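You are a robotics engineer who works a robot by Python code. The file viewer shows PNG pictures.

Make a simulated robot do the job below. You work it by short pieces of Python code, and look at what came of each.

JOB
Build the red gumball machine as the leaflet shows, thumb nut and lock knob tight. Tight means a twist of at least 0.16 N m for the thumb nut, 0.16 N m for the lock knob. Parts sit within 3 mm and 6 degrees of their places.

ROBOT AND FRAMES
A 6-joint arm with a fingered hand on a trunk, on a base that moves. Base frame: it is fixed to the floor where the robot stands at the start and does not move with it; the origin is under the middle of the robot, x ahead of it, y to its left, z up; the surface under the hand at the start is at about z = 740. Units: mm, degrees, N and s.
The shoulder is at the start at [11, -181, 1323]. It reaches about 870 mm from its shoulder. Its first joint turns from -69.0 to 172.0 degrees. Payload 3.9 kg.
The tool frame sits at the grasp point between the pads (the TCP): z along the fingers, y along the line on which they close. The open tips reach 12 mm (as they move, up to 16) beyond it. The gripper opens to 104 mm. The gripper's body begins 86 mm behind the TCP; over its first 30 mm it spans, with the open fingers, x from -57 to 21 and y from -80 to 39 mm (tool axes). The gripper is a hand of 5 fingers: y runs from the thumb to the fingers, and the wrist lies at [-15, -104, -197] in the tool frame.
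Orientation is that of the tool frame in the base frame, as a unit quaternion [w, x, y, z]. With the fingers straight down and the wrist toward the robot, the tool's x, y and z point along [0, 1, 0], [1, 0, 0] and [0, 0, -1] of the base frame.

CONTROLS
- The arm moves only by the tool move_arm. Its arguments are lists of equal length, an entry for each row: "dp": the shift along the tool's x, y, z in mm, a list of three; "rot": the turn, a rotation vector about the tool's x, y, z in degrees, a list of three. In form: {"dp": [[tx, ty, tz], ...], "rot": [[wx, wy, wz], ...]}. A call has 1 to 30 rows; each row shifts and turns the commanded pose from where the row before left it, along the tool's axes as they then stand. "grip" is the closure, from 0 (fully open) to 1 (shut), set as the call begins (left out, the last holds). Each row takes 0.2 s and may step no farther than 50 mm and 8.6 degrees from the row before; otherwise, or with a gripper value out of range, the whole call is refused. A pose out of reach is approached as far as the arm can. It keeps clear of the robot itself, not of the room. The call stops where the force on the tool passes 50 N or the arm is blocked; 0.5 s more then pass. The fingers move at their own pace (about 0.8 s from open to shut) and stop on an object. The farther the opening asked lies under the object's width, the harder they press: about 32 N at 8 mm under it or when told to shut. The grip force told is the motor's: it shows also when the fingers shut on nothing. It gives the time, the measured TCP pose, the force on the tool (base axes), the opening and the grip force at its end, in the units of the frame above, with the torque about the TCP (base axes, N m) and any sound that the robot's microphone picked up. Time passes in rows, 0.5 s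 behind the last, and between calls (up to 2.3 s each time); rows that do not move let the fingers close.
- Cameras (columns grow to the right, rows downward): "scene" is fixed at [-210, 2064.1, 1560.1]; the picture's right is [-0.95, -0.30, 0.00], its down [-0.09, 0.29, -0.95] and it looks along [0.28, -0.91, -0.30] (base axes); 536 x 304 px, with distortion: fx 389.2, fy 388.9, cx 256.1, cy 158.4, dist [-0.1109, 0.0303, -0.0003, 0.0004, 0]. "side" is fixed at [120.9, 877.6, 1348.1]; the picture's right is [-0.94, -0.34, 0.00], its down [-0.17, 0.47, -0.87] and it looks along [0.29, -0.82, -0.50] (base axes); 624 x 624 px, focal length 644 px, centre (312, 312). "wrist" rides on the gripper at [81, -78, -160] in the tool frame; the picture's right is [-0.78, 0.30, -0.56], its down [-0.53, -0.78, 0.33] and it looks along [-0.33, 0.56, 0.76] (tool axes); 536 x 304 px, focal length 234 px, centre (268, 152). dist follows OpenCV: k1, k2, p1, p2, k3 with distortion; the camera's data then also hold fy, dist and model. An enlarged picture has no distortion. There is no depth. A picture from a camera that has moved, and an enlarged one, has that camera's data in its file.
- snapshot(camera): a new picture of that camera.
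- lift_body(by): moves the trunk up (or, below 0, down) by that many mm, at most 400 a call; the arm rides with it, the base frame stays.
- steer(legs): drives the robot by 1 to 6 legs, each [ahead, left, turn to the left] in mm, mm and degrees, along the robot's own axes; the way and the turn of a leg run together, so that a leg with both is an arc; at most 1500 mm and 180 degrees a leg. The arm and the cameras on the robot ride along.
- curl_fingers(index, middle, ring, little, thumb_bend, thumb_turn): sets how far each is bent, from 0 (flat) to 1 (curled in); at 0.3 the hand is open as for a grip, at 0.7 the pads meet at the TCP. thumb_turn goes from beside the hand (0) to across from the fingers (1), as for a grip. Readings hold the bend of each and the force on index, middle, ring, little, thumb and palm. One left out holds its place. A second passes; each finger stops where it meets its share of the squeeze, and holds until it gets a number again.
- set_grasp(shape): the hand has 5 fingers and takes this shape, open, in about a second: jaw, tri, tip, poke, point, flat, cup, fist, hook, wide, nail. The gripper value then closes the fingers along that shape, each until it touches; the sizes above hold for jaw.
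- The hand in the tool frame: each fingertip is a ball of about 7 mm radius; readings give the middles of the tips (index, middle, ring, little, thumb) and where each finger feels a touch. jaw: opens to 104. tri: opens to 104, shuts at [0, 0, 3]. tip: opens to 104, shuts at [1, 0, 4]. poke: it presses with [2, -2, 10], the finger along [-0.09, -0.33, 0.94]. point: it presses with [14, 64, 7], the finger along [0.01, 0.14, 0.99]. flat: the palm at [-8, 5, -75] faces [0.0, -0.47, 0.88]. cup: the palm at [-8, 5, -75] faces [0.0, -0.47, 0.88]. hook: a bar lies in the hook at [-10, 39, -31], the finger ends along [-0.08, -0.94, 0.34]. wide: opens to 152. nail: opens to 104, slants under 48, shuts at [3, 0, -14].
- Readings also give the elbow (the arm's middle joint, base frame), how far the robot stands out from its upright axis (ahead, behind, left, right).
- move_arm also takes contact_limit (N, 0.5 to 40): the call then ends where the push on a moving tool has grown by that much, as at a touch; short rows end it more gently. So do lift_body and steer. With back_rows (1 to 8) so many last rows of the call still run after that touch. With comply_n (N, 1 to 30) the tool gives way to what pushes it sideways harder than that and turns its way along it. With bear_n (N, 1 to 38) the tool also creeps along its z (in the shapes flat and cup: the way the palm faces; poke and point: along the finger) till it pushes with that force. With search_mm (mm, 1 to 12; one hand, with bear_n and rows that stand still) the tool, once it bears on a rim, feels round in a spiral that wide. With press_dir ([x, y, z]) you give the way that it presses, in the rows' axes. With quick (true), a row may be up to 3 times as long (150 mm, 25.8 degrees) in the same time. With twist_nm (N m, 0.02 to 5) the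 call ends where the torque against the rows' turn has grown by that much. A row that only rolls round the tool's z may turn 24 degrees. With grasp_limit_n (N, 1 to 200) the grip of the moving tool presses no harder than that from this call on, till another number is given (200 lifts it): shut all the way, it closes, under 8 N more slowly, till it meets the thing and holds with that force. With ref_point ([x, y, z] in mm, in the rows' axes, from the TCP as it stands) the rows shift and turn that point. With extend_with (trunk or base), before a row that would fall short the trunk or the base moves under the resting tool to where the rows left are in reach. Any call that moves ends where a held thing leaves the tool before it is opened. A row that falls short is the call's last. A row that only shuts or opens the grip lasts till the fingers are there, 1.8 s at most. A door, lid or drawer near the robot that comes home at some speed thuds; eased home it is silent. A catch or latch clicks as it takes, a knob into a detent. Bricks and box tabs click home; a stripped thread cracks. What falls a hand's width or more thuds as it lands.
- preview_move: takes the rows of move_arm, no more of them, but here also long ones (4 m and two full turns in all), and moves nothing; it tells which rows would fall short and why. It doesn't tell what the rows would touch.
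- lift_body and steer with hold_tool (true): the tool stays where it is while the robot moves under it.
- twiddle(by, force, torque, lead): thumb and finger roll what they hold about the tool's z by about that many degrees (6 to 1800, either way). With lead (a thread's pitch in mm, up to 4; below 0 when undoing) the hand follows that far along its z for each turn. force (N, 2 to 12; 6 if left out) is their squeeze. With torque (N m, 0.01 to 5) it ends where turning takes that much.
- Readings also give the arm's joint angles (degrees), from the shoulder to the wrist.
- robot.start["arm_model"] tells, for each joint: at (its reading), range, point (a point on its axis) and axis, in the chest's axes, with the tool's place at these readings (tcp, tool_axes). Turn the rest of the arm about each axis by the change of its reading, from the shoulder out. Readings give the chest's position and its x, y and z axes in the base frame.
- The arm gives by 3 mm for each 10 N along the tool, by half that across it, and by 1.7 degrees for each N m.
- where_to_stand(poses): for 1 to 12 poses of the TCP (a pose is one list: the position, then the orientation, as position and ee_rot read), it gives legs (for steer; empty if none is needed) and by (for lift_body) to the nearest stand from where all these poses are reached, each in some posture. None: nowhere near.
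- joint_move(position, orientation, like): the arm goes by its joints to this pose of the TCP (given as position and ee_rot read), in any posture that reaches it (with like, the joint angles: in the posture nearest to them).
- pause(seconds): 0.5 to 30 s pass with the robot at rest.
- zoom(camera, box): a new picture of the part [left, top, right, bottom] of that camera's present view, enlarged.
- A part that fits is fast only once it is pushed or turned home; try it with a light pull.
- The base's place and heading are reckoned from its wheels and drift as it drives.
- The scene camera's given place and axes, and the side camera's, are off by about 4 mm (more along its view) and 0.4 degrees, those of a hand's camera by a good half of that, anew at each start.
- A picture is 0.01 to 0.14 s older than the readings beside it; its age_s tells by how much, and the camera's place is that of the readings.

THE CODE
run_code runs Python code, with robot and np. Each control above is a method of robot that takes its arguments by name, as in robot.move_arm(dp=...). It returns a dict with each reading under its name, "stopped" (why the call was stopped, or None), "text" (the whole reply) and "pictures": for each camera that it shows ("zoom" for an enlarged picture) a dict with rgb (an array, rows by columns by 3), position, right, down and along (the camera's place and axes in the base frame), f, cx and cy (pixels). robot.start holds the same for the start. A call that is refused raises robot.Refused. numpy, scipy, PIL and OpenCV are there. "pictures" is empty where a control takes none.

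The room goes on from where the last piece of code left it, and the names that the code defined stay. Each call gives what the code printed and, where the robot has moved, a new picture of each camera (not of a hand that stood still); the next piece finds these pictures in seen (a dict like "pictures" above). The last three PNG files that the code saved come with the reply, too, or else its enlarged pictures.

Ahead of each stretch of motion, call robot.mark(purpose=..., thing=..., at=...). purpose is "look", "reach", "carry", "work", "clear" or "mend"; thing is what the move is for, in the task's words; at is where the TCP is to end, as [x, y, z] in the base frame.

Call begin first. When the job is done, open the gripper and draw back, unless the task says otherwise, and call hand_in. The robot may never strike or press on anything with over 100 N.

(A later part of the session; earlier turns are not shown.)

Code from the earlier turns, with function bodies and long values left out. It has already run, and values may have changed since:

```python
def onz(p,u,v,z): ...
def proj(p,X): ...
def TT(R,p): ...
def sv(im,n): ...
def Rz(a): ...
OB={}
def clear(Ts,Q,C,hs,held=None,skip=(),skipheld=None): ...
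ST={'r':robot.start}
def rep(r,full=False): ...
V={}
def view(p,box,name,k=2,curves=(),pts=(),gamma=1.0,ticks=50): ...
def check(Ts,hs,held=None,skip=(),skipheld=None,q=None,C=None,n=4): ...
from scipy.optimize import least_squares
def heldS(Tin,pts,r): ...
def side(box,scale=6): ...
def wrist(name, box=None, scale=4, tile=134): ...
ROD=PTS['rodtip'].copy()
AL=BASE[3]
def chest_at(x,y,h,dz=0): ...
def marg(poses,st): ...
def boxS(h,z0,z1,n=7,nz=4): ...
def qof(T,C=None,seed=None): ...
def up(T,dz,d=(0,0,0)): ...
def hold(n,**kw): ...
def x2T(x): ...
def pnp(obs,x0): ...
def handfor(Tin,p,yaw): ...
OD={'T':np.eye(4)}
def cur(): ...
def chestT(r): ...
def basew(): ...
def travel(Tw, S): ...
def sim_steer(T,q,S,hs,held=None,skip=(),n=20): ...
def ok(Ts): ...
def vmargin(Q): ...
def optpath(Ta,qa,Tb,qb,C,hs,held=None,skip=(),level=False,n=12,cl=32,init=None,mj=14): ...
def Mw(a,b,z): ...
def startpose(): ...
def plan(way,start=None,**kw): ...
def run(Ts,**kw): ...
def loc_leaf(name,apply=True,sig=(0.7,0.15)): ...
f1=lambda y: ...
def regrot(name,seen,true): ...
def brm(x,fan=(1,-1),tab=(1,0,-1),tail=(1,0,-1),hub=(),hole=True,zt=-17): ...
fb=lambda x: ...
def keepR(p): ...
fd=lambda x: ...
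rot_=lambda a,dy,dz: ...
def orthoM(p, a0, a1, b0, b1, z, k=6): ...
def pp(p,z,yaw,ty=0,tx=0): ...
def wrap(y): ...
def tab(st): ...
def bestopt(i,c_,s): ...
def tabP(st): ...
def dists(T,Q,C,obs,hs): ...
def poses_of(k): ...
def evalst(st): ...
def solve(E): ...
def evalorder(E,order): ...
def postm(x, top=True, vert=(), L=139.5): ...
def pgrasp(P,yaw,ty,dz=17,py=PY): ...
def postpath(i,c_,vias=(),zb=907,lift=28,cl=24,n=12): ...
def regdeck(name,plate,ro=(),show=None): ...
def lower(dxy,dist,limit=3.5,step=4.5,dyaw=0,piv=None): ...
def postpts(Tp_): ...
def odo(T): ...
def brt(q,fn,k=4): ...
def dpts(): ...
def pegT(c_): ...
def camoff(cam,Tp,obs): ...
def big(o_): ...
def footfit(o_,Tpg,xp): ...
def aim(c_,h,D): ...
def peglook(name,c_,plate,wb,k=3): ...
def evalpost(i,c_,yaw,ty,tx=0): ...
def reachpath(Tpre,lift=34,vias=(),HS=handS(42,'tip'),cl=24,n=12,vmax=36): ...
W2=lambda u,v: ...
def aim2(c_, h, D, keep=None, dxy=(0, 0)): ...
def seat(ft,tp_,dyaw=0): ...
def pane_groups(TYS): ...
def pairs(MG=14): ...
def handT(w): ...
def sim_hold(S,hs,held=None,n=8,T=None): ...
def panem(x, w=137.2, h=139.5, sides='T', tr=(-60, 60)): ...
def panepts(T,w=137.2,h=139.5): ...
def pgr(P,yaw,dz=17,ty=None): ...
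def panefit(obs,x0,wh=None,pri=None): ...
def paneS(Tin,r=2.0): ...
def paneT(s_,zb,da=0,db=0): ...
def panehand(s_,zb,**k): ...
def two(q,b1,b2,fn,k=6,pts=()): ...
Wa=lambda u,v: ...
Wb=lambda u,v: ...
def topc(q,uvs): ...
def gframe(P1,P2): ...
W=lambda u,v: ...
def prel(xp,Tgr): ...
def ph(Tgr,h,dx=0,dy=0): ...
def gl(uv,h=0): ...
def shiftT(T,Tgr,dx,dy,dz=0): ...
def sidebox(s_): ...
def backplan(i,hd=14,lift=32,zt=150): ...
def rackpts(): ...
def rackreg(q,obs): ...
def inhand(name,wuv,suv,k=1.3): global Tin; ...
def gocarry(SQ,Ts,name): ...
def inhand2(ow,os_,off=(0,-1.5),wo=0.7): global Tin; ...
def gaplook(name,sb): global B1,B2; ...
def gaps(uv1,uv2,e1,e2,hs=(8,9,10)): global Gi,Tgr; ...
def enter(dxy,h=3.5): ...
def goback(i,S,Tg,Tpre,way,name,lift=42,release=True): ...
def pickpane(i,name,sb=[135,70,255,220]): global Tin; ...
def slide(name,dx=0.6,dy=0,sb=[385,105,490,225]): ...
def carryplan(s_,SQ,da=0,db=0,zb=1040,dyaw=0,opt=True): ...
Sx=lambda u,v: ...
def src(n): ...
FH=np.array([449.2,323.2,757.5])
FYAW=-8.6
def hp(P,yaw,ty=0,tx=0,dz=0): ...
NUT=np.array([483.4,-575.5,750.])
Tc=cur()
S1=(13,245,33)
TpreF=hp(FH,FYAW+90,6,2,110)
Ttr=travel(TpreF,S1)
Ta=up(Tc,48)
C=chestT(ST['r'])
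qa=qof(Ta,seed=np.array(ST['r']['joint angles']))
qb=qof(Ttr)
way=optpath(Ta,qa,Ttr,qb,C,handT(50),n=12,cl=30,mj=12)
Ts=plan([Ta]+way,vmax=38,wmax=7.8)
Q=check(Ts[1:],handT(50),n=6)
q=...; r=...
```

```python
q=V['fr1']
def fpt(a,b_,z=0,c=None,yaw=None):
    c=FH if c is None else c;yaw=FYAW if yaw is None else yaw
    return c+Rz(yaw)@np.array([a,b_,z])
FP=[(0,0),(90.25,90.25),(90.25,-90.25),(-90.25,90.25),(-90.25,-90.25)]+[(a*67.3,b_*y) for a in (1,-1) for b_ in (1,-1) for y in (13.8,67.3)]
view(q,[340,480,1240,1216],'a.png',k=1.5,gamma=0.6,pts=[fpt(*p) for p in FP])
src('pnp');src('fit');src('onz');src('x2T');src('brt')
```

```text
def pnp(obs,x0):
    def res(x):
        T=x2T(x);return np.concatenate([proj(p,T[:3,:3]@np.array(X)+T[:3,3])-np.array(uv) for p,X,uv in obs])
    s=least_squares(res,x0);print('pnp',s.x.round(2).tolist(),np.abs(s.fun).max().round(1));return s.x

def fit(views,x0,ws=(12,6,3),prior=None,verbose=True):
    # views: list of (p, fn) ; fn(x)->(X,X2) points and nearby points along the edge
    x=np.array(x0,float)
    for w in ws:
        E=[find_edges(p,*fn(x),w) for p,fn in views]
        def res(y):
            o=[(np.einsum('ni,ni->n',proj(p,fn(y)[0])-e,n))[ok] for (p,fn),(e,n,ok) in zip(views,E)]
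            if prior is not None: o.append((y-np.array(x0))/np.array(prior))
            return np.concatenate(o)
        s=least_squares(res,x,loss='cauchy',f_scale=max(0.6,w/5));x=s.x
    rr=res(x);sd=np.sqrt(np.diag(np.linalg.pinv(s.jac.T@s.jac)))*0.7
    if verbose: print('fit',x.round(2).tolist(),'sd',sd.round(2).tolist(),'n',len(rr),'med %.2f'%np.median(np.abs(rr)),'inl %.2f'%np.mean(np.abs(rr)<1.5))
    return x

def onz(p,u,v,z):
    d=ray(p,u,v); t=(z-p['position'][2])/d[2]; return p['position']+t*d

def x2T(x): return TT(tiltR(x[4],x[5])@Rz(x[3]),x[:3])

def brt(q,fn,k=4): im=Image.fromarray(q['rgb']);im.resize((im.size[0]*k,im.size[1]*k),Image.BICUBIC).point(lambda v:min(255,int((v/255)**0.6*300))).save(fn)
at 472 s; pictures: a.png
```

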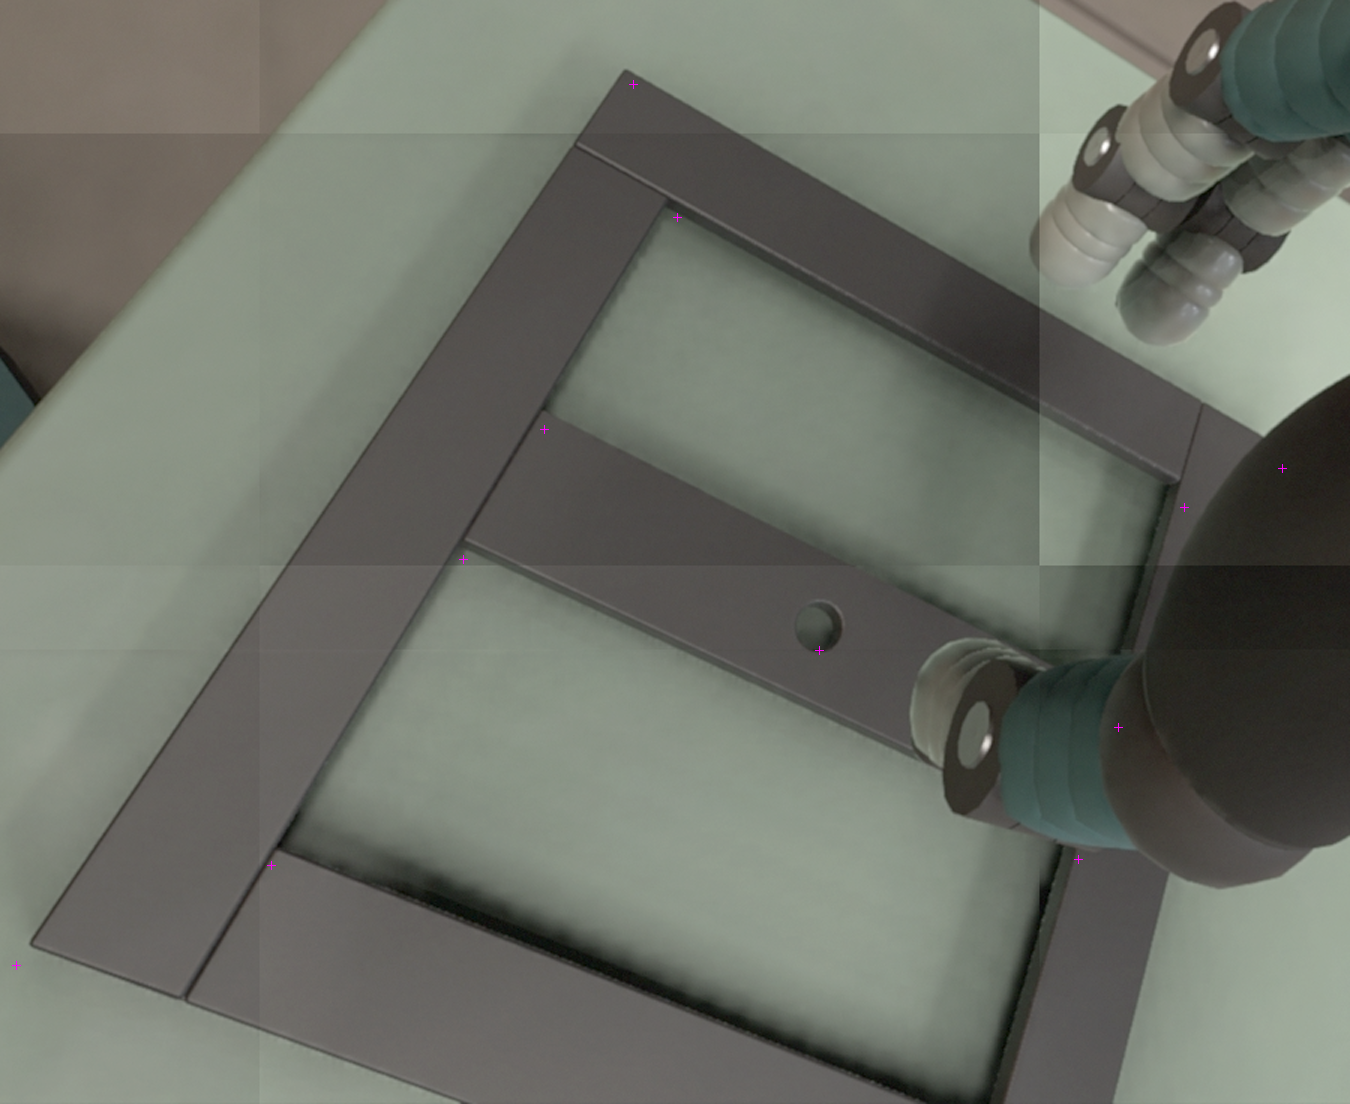

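```python
cw=lambda u,v,o=(340,480),k=1.5:(o[0]+u/k,o[1]+v/k)
ow=[((-1,1,'H'),cw(626,69)),((-1,-1,'H'),cw(30,943)),((-1,1,'I'),cw(668,199)),((-1,-1,'I'),cw(278,847)),((1,1,'I'),cw(1180,481)),((-1,1,'B'),cw(542,408)),((-1,-1,'B'),cw(465,540)),((0,0,'H'),cw(819,626))]
os_=[((1,-1,'H'),(568,48)),((-1,-1,'H'),(1212,286)),((-1,1,'H'),(755,848)),((1,1,'H'),(44,519)),((1,-1,'I'),(584,128)),((-1,-1,'I'),(1076,309)),((-1,1,'I'),(729,721)),((1,1,'I'),(201,488)),((1,-1,'B'),(445,261)),((1,1,'B'),(366,335)),((-1,-1,'B'),(945,463)),((-1,1,'B'),(874,545)),((0,0,'H'),(649,396))]
def fm(k,d):
    a,b_,t=k
    return np.array([a*d[0],b_*d[0],0]) if t=='H' else np.array([a*d[1],b_*d[1],0]) if t=='I' else np.array([a*d[1],b_*d[2],0])
def res(x):
    d=x[8:];o=[]
    for k,uv in os_: o+=list(proj(V['frs'],x[:3]+Rz(x[3])@fm(k,d))-uv)
    for k,uv in ow: o+=list(proj(V['fr1'],x[4:7]+Rz(x[7])@fm(k,d))-uv)
    o+=[(x[2]-x[6])*3]
    return np.array(o)
s=least_squares(res,np.r_[FH,FYAW,FH,FYAW,90,67,13.8]);print(s.x.round(2),s.fun.round(1))
print(onz(V['fr1'],*cw(819,626),757.5))
```

```text
[449.59 322.32 756.44  -8.43 448.13 327.95 756.44  -7.56  90.42  67.65  13.87] [-0.7  0.6  0.3 -1.7  1.2 -2.1 -0.6 -0.3  2.3  0.8 -1.4  2.9 -2.4  0.1 -0.5 -0.8 -1.2  0.2 -1.1 -0.6  1.7 -0.7  1.6  0.9  0.8  1.1 -0.6 -0.2 -0.   0.9  1.6
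 -0.3  0.3 -1.9  0.1 -0.2 -0.2  1.6 -1.3 -0.   0.3  0.1  0. ]
[447.75 327.68 757.5 ]
at 472 s; pictures: none, as the robot has not moved
```

```python
D=TT(Rz(-8.43),[449.5,322.6,0])@np.linalg.inv(TT(Rz(-7.56),[448.0,327.8,0]));OD['T']=D@OD['T']
FH=np.array([449.5,322.6,756.9]);FYAW=-8.43
Tg=hp(FH,FYAW+90,3,2,-3.8)
Ts=plan([up(Tg,45),up(Tg,8)],vmax=34);check(Ts,handT(52),skip=('frame',))
if ok(Ts):
    robot.mark(purpose='reach',thing='top frame',at=odo(Tg))
    r=run(Ts)
    q=wrist('fr2');view(q,[500,300,1500,1216],'a.png',k=1.2,gamma=0.6,pts=[fpt(*p) for p in FP])
    q=side([150,380,280,500]);sv((255*(q['rgb']/255.)**0.7).astype(np.uint8),'b.png');print(r['fingertips'])
```

```text
rows 5 ikerr 0.0 margin 20 maxstep 5 min|q6| 67 qend [  2.   6.  88.  39. -67. -54.] [(13.8, 'h:table', 5), (166.1, 'h:knob', 5), (186.8, 'a:frame', 5), (200.7, 'a:table', 5)]
t473.6 stop: None pos [452.4, 326.6, 762.8] F [-0.3, 0.1, 0.5] M [-0.03, 0.01, 0.02] w 51.9 ff 0.2 q [1.9, 6.3, 0.0, 87.4, 39.3, -66.5, -54.6] base [16.1, 242.7, 33.6]
  err [ 1.19 -0.76 -1.15] [0.21, 0.04, -0.07]
[[9.3, 33.6, 3.8], [-8.5, 32.6, 4.3], [-24.5, -7.0, -55.7], [-35.9, -8.5, -62.2], [-0.2, -33.7, 2.7]]
at 474 s; pictures: scene, wrist, side, a.png, b.png
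```

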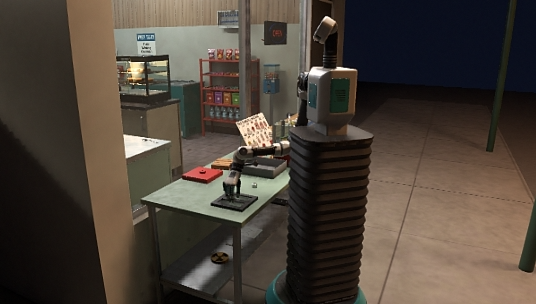

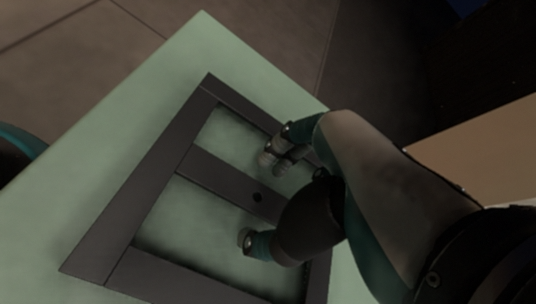

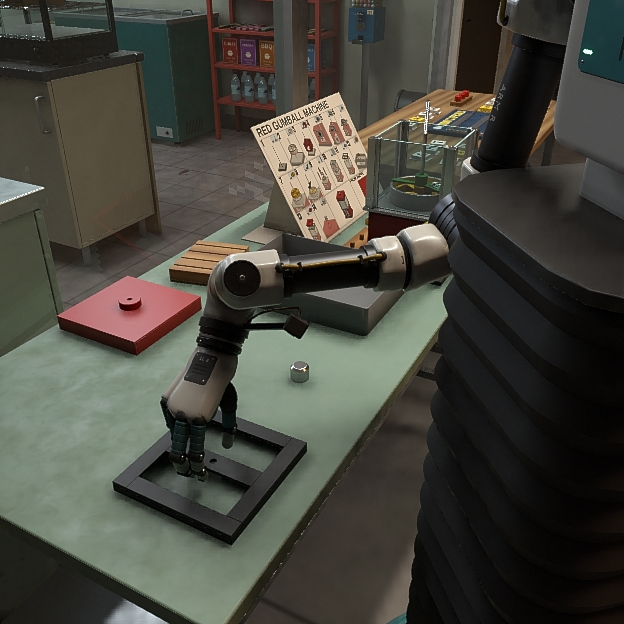

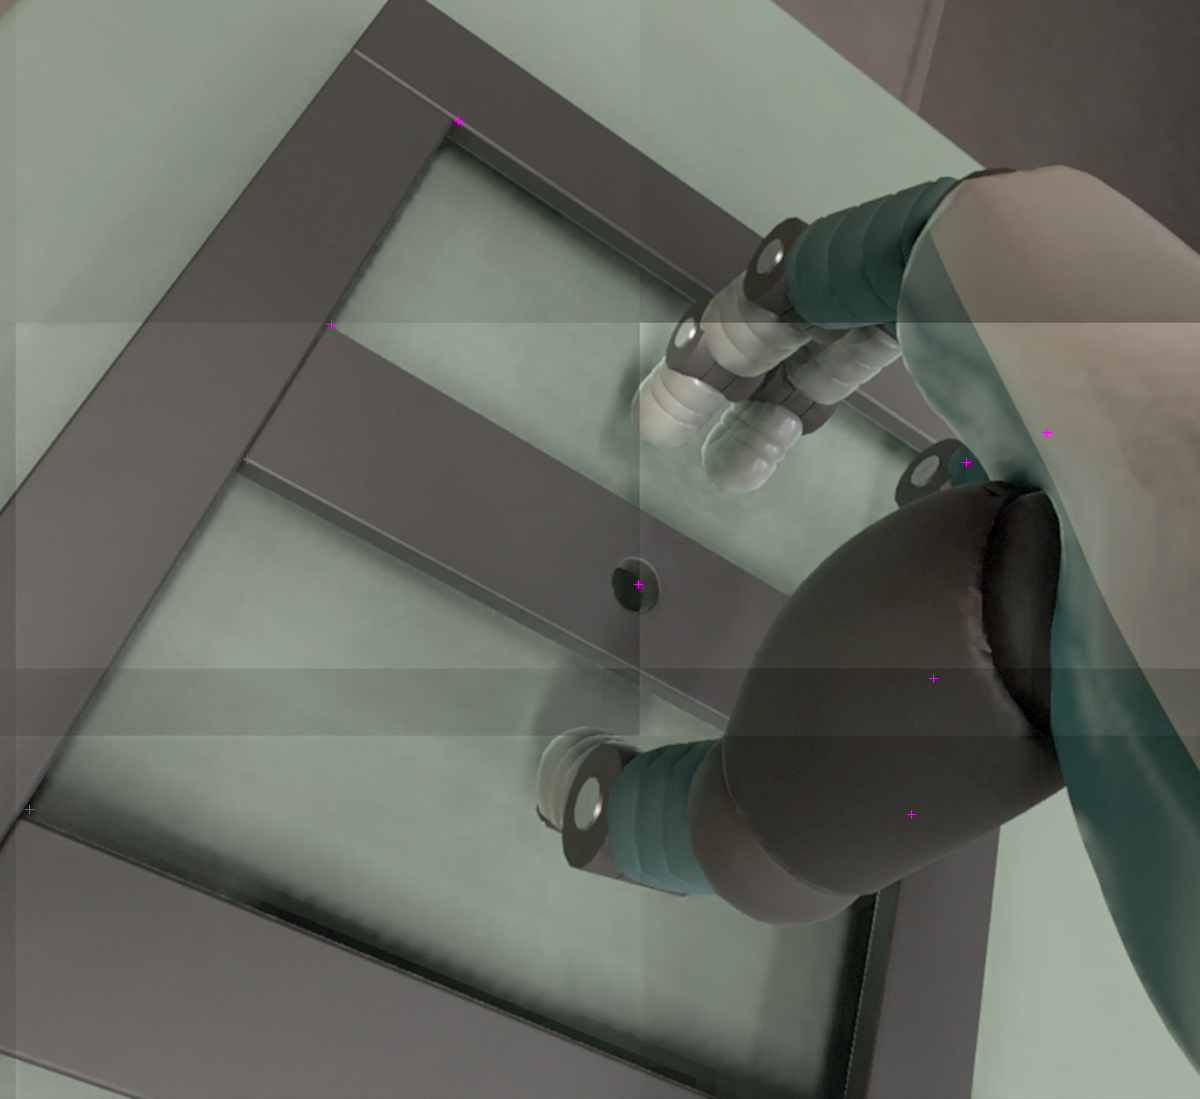

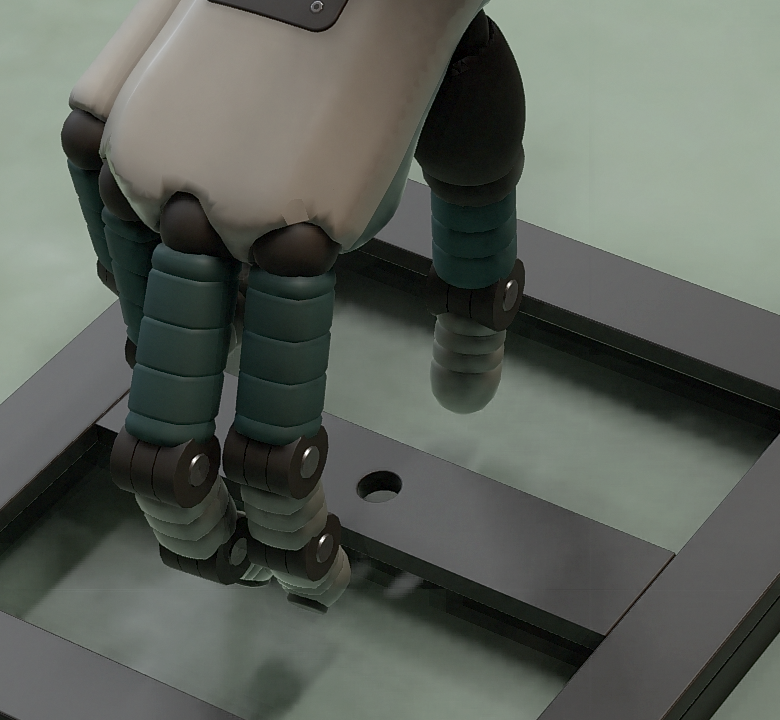

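```python
FD=[90.4,67.65,13.87]
cw2=lambda u,v:cw(u,v,(500,300),1.2)
q=V['fr2']
obs=[(q,fm((-1,1,'I'),FD),cw2(457,120)),(q,fm((-1,-1,'I'),FD),cw2(21,815)),(q,fm((-1,1,'B'),FD),cw2(331,325)),(q,fm((-1,-1,'B'),FD),cw2(244,459)),(q,[0,0,0],cw2(636,585))]
s=least_squares(lambda x:np.concatenate([proj(p,x[:3]+Rz(x[3])@np.array(X))-uv for p,X,uv in obs]),np.r_[FH,FYAW]);print(s.x,s.fun)
Tg=hp([449.3,322.5,757.3],FYAW+90,3,2,-3.9)
r=run([startpose(),up(Tg,3),Tg],contact_limit=4)
if not r['stopped']:
    r=hold(3,grip=1,grasp_limit_n=22);print(r['fingertips'],r['touch'],r['finger forces'])
    q=wrist('fr3');view(q,[500,300,1500,1216],'a.png',k=1.2,gamma=0.6,pts=[fpt(*p) for p in FP])
```

```text
[449.35 322.11 756.98  -8.55] [ 0.13 -0.06  0.47 -0.98 -1.88 -0.43 -0.21  0.74  1.46  1.05]
t474.3 stop: None pos [452.0, 327.3, 757.2] F [0.1, 0.3, 0.3] M [0.01, 0.0, 0.03] w 51.9 ff 0.1 q [2.2, 5.8, 0.0, 86.1, 38.6, -65.9, -55.1] base [16.1, 242.7, 33.6]
  err [1.06 0.11 0.75] [-0.23, -0.05, -0.08]
t476.7 stop: None pos [451.8, 327.5, 757.3] F [0.1, 0.3, -0.6] M [0.02, 0.0, -0.04] w 20.4 ff 22.4 q [2.2, 5.8, 0.0, 86.1, 38.7, -65.9, -55.2] base [16.1, 242.7, 33.6]
[[8.6, 16.9, 3.7], [-8.9, 18.5, 2.8], [-24.8, -7.1, -62.5], [-35.6, -8.6, -68.1], [-1.0, -20.3, 2.6]] [[9.1, 12.4, 3.5], [-8.9, 13.5, 3.3], None, None, [0.1, -14.1, 2.7]] [11.1, 9.6, 0.0, 0.0, 20.5, 0.0]
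at 477 s; pictures: scene, wrist, side, a.png
```

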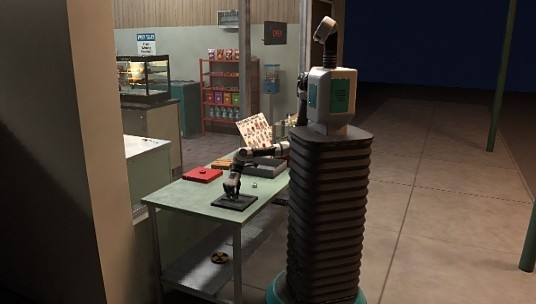

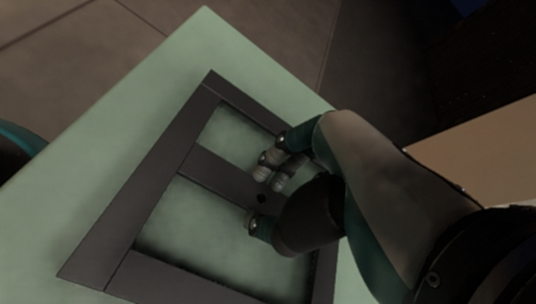

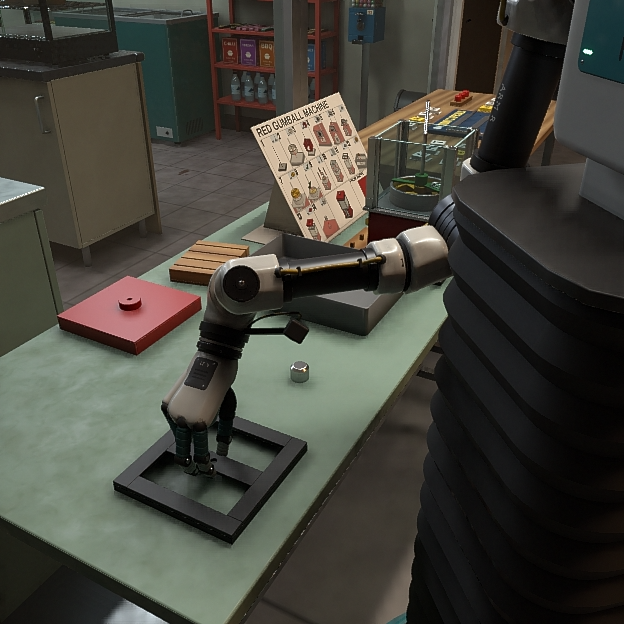

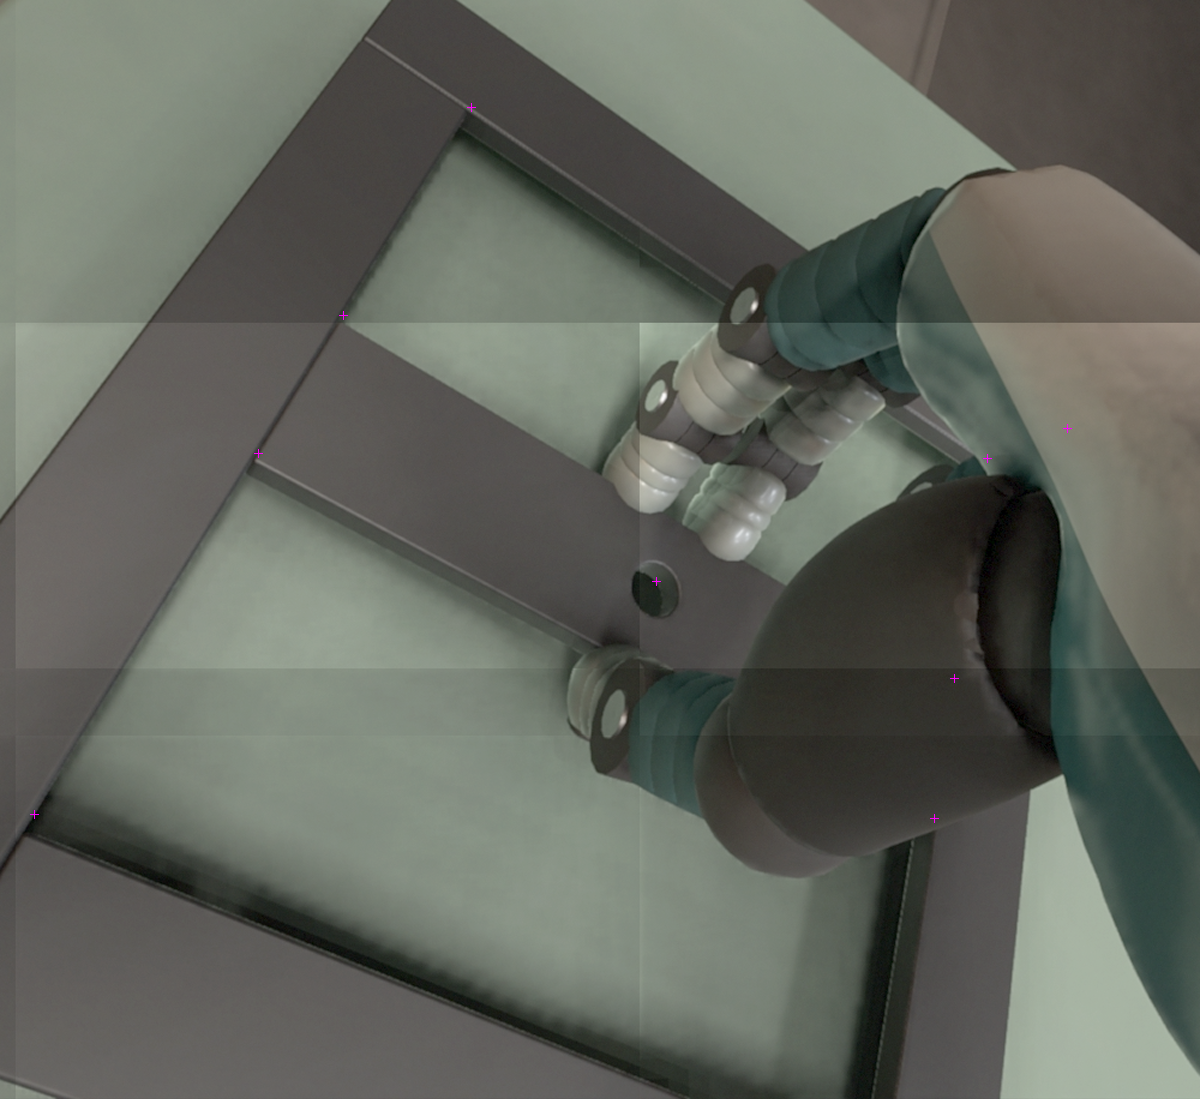

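```python
q=V['fr3']
obs=[(q,fm((-1,1,'I'),FD),cw2(469,110)),(q,fm((-1,-1,'I'),FD),cw2(25,830)),(q,fm((-1,1,'B'),FD),cw2(342,322)),(q,fm((-1,-1,'B'),FD),cw2(253,459)),(q,[0,0,0],cw2(656,589))]
s=least_squares(lambda x:np.concatenate([proj(p,x[:3]+Rz(x[3])@np.array(X))-uv for p,X,uv in obs]),np.r_[FH,FYAW]);print(s.x,s.fun)
Tf0=TT(Rz(s.x[3]),s.x[:3]);TinF=np.linalg.inv(cur())@Tf0;print(TinF)
OB.pop('frame',None)
HF=heldS(TinF,boxS(88,-13,-2,n=9,nz=2),3)
MY=AL+0.8
Tpl=handfor(TinF,[ROD[0],ROD[1],1026],MY-90)
Tpre=up(Tpl,88)
print(np.degrees(np.arctan2(Tpl[1,1],Tpl[0,1])))
b=basew();print(b)
for h in (-18,-22,-26,-30):
    S=(b[0],b[1],h);print(h,marg([Tpl,up(Tpl,45),Tpre],[S]))
    Cs=chest_at(*S);Q=np.array([qof(T,Cs) for T in (Tpre,Tpl)]);print(Q.round(),clear([Tpre,Tpl],Q,Cs,handT(24),None)[:4])
```

```text
[449.63 321.2  757.08  -8.42] [ 0.78  0.02  0.35 -0.53 -1.81 -1.2   0.24  1.34  0.43  0.46]
[[-1.   -0.    0.05  0.46]
 [ 0.    1.    0.03 -1.57]
 [-0.05  0.03 -1.    0.11]
 [ 0.    0.    0.    1.  ]]
-7.2409572529097765
[ 14.05 241.96  33.12]
-18 [30.49]
[[ 29.  55.   0.  86.  64. -79. -12.]
 [ 23.  50.   0.  81.  62. -70. -17.]] [(6.3, 'h:rod', 1), (33.7, 'h:gR', 1), (45.4, 'h:gB', 1), (45.6, 'h:pBR', 1)]
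-22 [29.46]
[[ 37.  44.   0.  82.  56. -86. -17.]
 [ 31.  41.   0.  77.  55. -76. -22.]] [(6.3, 'h:rod', 1), (33.7, 'h:gR', 1), (45.4, 'h:gB', 1), (45.6, 'h:pBR', 1)]
-26 [26.17]
[[ 44.  36.   0.  78.  50. -89. -21.]
 [ 37.  34.   0.  72.  49. -79. -26.]] [(6.3, 'h:rod', 1), (33.7, 'h:gR', 1), (45.4, 'h:gB', 1), (45.6, 'h:pBR', 1)]
-30 [24.75]
[[ 49.  29.   0.  73.  44. -90. -25.]
 [ 43.  27.   0.  67.  44. -80. -31.]] [(6.3, 'h:rod', 1), (33.7, 'h:gR', 1), (45.4, 'h:gB', 1), (45.6, 'h:pBR', 1)]
at 477 s; pictures: none, as the robot has not moved
```

```python
S2=(b[0],b[1],-22)
Ttr=travel(Tpre,S2);print(Ttr[:3,3])
Tc=cur();Ta=up(Tc,30);C=chestT(ST['r']);qa=qof(Ta,seed=np.array(ST['r']['joint angles']));qb=qof(Ttr);print(qa,qb)
way=optpath(Ta,qa,Ttr,qb,C,handT(24),held=HF,level=True,n=10,cl=30,mj=12)
Ts=plan([up(Tc,6),Ta]+way,vmax=36,wmax=6);Q=check(Ts,handT(24),HF,n=6);print(vmargin(Q).round());print([T[:3,3].round().tolist() for T in Ts])
sim_steer(Ttr,qb,S2,handT(24),HF)
if ok(Ts):
    robot.mark(purpose='carry',thing='top frame',at=odo(Tpl))
    r=run(Ts);print(r['fingertips'],r['touch'],r['finger forces'])
    q=wrist('fr4');view(q,[500,300,1500,1216],'a.png',k=1.2,gamma=0.6,pts=[(cur()@TinF@np.r_[p[0],p[1],0,1])[:3] for p in FP])
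```

```text
[ 723.26  141.92 1114.14]
[  1.1    6.51   0.    93.18  37.95 -70.5  -51.07] [ 35.53  46.83   0.    84.11  58.43 -84.92 -15.01]
rows 15 ikerr 0.0 margin 20 maxstep 5 min|q6| 66 qend [ 36.  47.  84.  58. -85. -15.] [(1.1, 'p:table', 0), (6.4, 'h:table', 0), (62.3, 'p:window', 15), (117.7, 'h:window', 15), (120.4, 'p:knob', 2), (143.4, 'p:lid', 5)]
[20. 21. 28. 36. 40. 41. 40. 40. 39. 39. 38. 37. 35. 33. 31. 30.]
[[450.0, 323.0, 757.0], [454.0, 321.0, 774.0], [469.0, 312.0, 804.0], [490.0, 300.0, 829.0], [513.0, 288.0, 853.0], [534.0, 275.0, 877.0], [556.0, 262.0, 901.0], [578.0, 249.0, 925.0], [599.0, 236.0, 950.0], [619.0, 223.0, 975.0], [639.0, 209.0, 1000.0], [659.0, 195.0, 1025.0], [678.0, 180.0, 1050.0], [697.0, 165.0, 1076.0], [714.0, 150.0, 1101.0], [723.0, 142.0, 1114.0]]
steer [  0.    0.  -55.1] clear (15.5, 'p:rod', 0.84) edge 279
t480.2 stop: None pos [724.0, 149.0, 1113.3] F [-0.5, -0.1, -1.7] M [0.03, 0.01, 0.0] w 20.4 ff 22.3 q [34.3, 46.9, 0.0, 85.6, 58.3, -84.6, -14.1] base [16.1, 242.7, 33.6]
  err [-2.27  0.81 -1.25] [-0.12, -0.01, 0.01]
[[8.6, 16.9, 3.7], [-8.9, 18.5, 2.8], [-24.8, -3.8, -65.7], [-36.7, -5.3, -70.9], [-1.0, -20.3, 2.6]] [[8.9, 12.8, 3.8], [-8.9, 12.5, 2.9], None, None, [0.2, -15.2, 3.0]] [10.7, 9.8, 0.0, 0.0, 20.5, 0.1]
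at 480 s; pictures: scene, wrist, side, a.png
```

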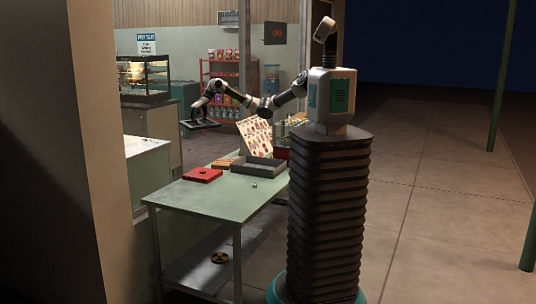

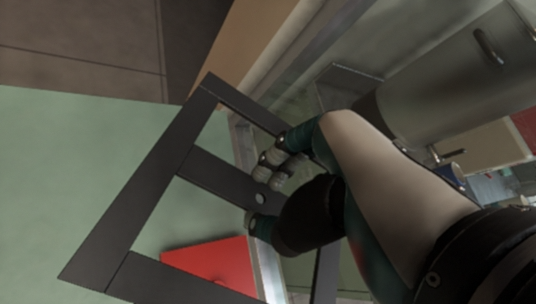

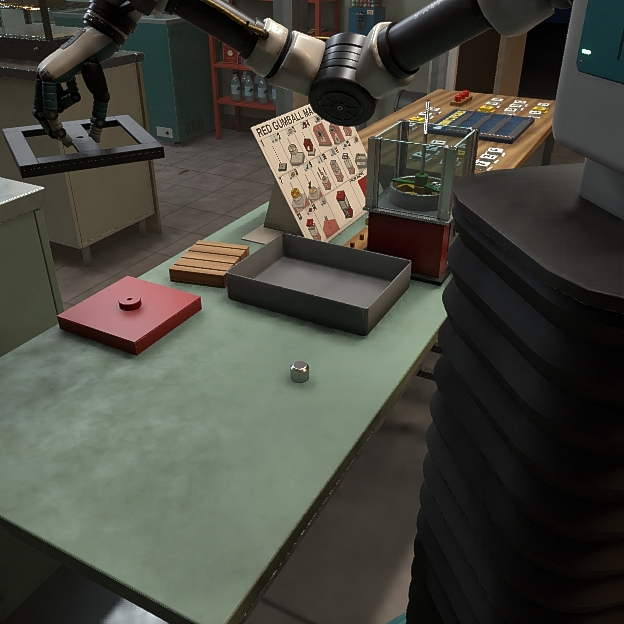

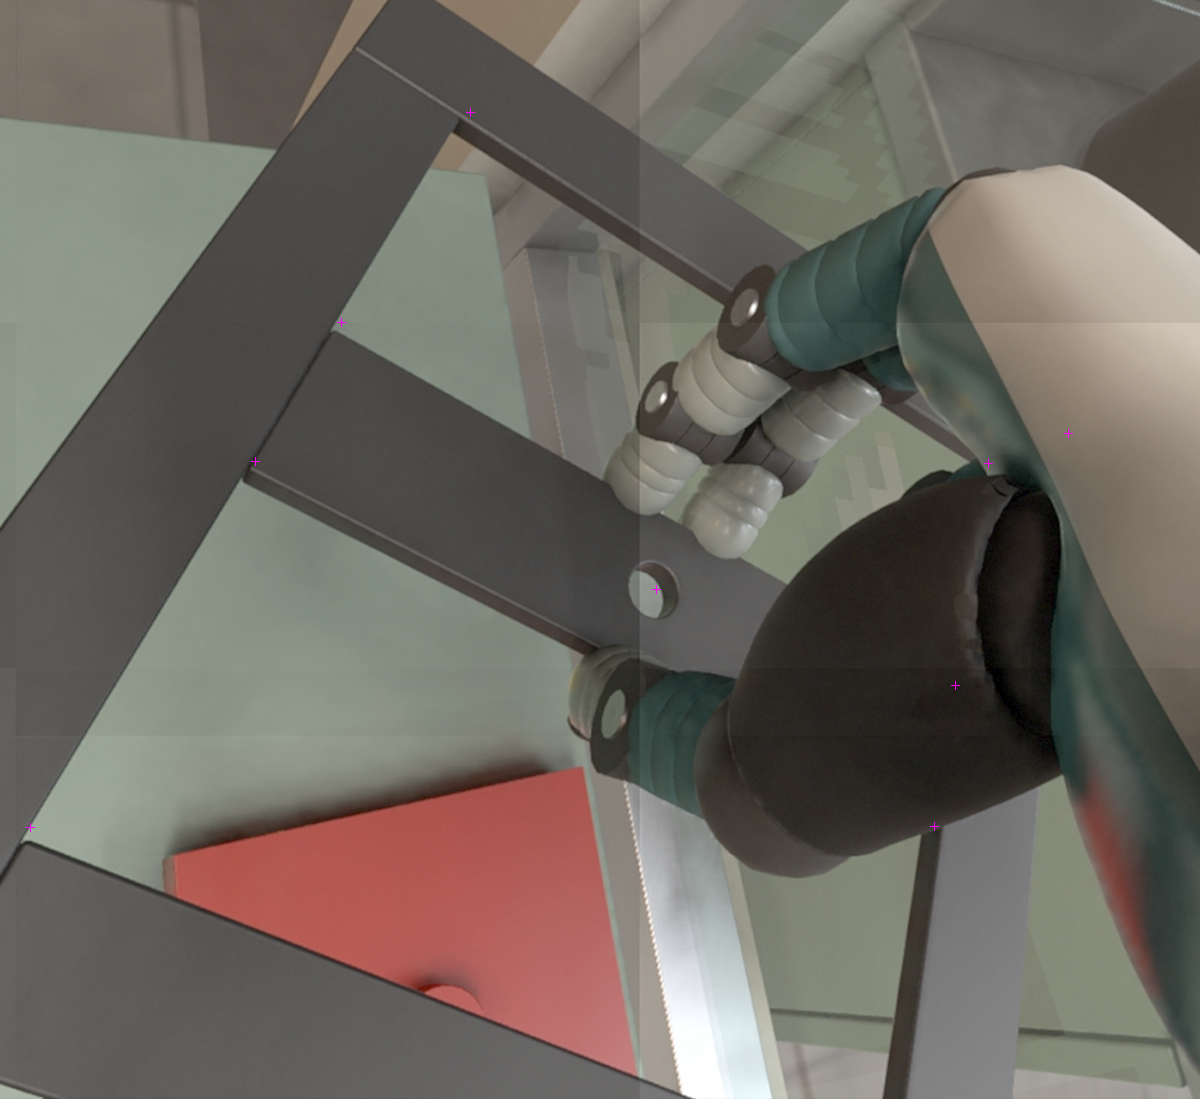

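```python
q=V['fr4']
obs=[(q,fm((-1,1,'I'),FD),cw2(459,117)),(q,fm((-1,-1,'I'),FD),cw2(25,841)),(q,fm((-1,1,'B'),FD),cw2(334,330)),(q,fm((-1,-1,'B'),FD),cw2(249,467)),(q,[0,0,0],cw2(654,590))]
Tf=cur()@TinF
x=pnp(obs,np.r_[Tf[:3,3],np.degrees(np.arctan2(Tf[1,0],Tf[0,0])),0,0])
qs=side([0,90,180,190]);V['fr4s']=qs
view(qs,[0,0,1080,600],'b.png',k=1.2,gamma=0.6,pts=[(x2T(x)@np.r_[p[0],p[1],0,1])[:3] for p in FP])
view(q,[100,200,1500,1216],'a.png',k=1,gamma=0.6,pts=[(x2T(x)@np.r_[p[0],p[1],0,1])[:3] for p in FP])
```

```text
pnp [719.33, 141.77, 1112.42, -41.36, -1.26, 0.19] 1.8
at 480 s; pictures: b.png, a.png
```

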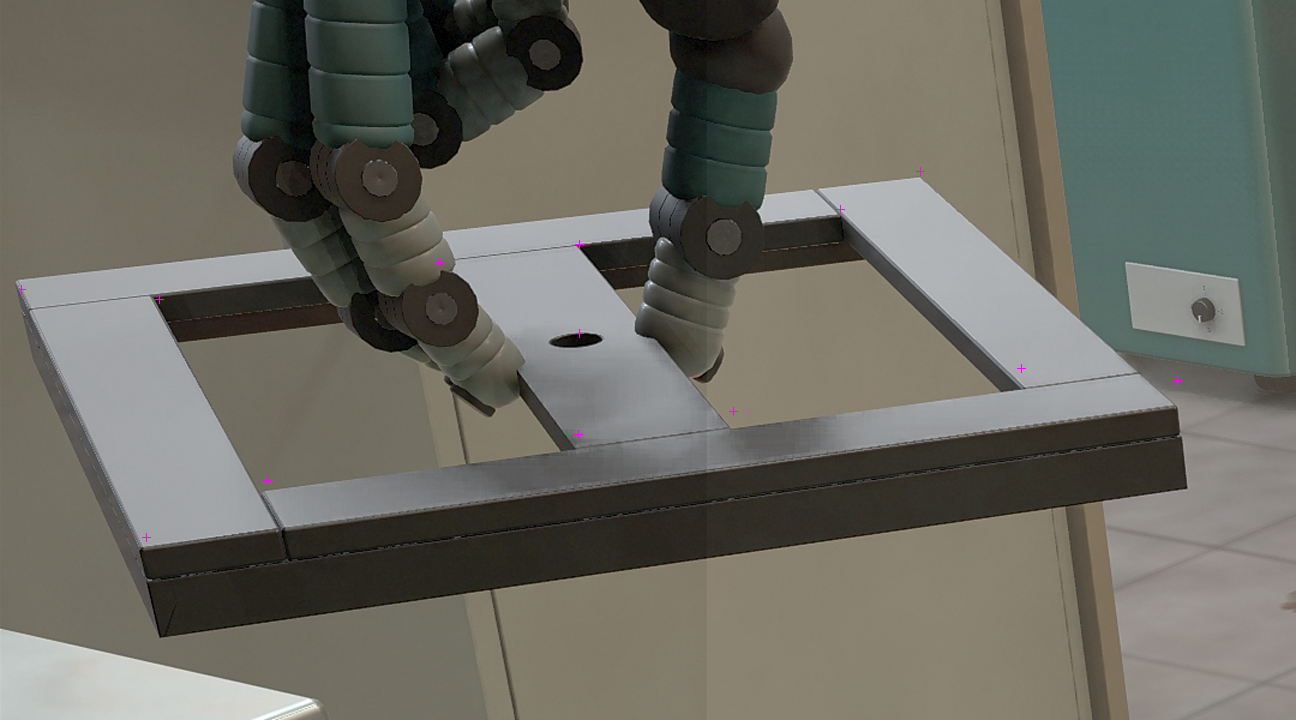

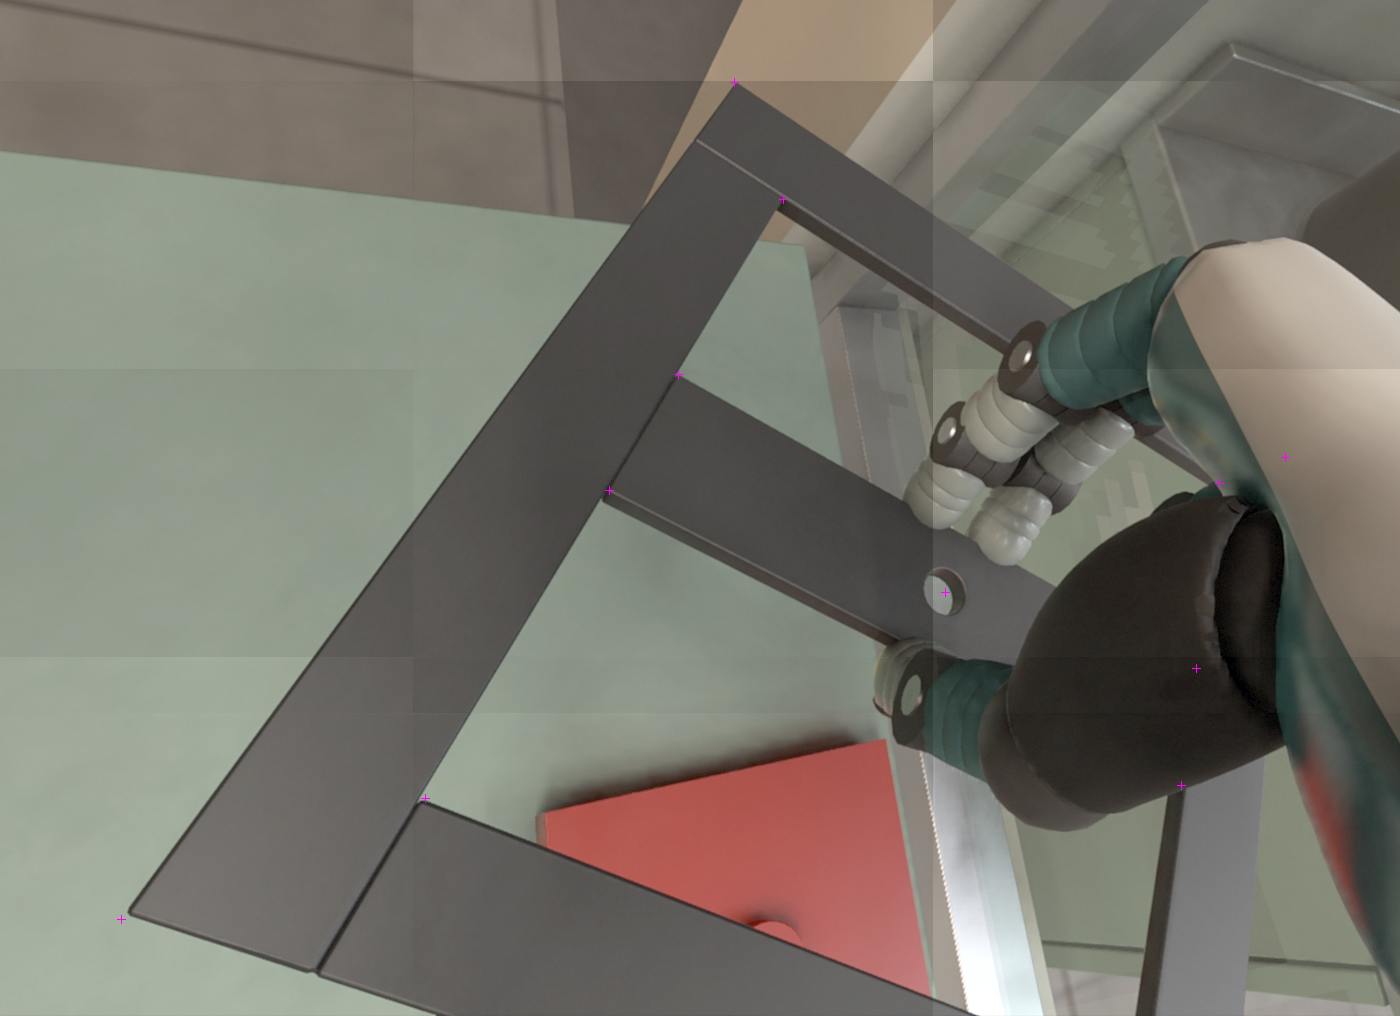

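```python
so=[((1,1,'H'),(16,281)),((1,-1,'H'),(920,177)),((-1,-1,'H'),(1177,407)),((-1,1,'H'),(141,549)),((1,1,'I'),(153,296)),((1,-1,'I'),(841,214)),((-1,-1,'I'),(1027,389)),((-1,1,'I'),(263,492)),((1,-1,'B'),(579,246)),((-1,-1,'B'),(731,429)),((-1,1,'B'),(579,450)),((0,0,'H'),(576,340))]
obs_s=[(qs,fm(k,FD),np.array(uv)/1.2) for k,uv in so]
xs=pnp(obs_s,x)
obs_w=obs+[(q,fm((-1,1,'H'),FD),(835,282)),(q,fm((-1,-1,'H'),FD),(228,1112))]
xw=pnp(obs_w,x)
# keep side tilt, solve wrist for the rest
s=least_squares(lambda y:np.concatenate([proj(p,(x2T(np.r_[y,xs[4:]])@np.r_[X,1])[:3])-uv for p,X,uv in obs_w]),xw[:4]);print(s.x,s.fun)
TinF=np.linalg.inv(cur())@x2T(np.r_[s.x,xs[4:]]);print(TinF);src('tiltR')
```

```text
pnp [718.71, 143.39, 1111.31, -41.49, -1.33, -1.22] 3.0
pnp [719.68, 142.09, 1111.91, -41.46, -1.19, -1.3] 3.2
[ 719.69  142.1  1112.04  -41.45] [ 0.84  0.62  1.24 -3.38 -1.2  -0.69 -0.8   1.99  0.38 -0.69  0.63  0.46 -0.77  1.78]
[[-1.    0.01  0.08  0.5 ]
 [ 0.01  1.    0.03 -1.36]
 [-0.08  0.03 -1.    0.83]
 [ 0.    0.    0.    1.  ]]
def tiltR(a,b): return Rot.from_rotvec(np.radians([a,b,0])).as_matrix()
at 480 s; pictures: none, as the robot has not moved
```

```python
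HF=heldS(TinF,boxS(88,-13,-2,n=19,nz=2),3)
lg=sim_steer(cur(),ST['r']['joint angles'],(S2[0],S2[1],-21.5),handT(24),HF,n=40)
r=rep(robot.steer(legs=[lg]));print(basew(),cur()[:3,3])
q=wrist('fr5');loc_leaf('fr5',apply=False)
qs=side([340,60,510,190]);V['fr5s']=qs
Tf=cur()@TinF
PT=[Mw(a*78.5,b_*78.5,1020) for a in (1,-1) for b_ in (1,-1)]
view(qs,[0,0,1020,780],'b.png',k=1.3,gamma=0.7,pts=[(Tf@np.r_[p[0],p[1],0,1])[:3] for p in FP]+[ROD])
view(q,[100,200,1500,1216],'a.png',k=1,gamma=0.6,pts=[(Tf@np.r_[p[0],p[1],0,1])[:3] for p in FP]+[ROD]+PT)
```

```text
steer [  0.    0.  -54.6] clear (14.5, 'p:rod', 0.87) edge 279
t483.4 stop: None pos [343.5, -390.8, 1113.1] F [-0.5, 0.0, -1.1] M [0.0, -0.01, -0.01] w 20.4 ff 22.2 q [34.2, 47.1, 0.0, 85.7, 58.5, -84.5, -14.1] base [15.3, 243.4, -21.2]
[ 13.26 242.66 -21.68] [ 336.74 -395.07 1112.42]
leaf n 759 x [8.61, 3.25, 0.74, 0.83, -0.09, -0.02] med 0.23
at 483 s; pictures: scene, wrist, side, b.png, a.png
```

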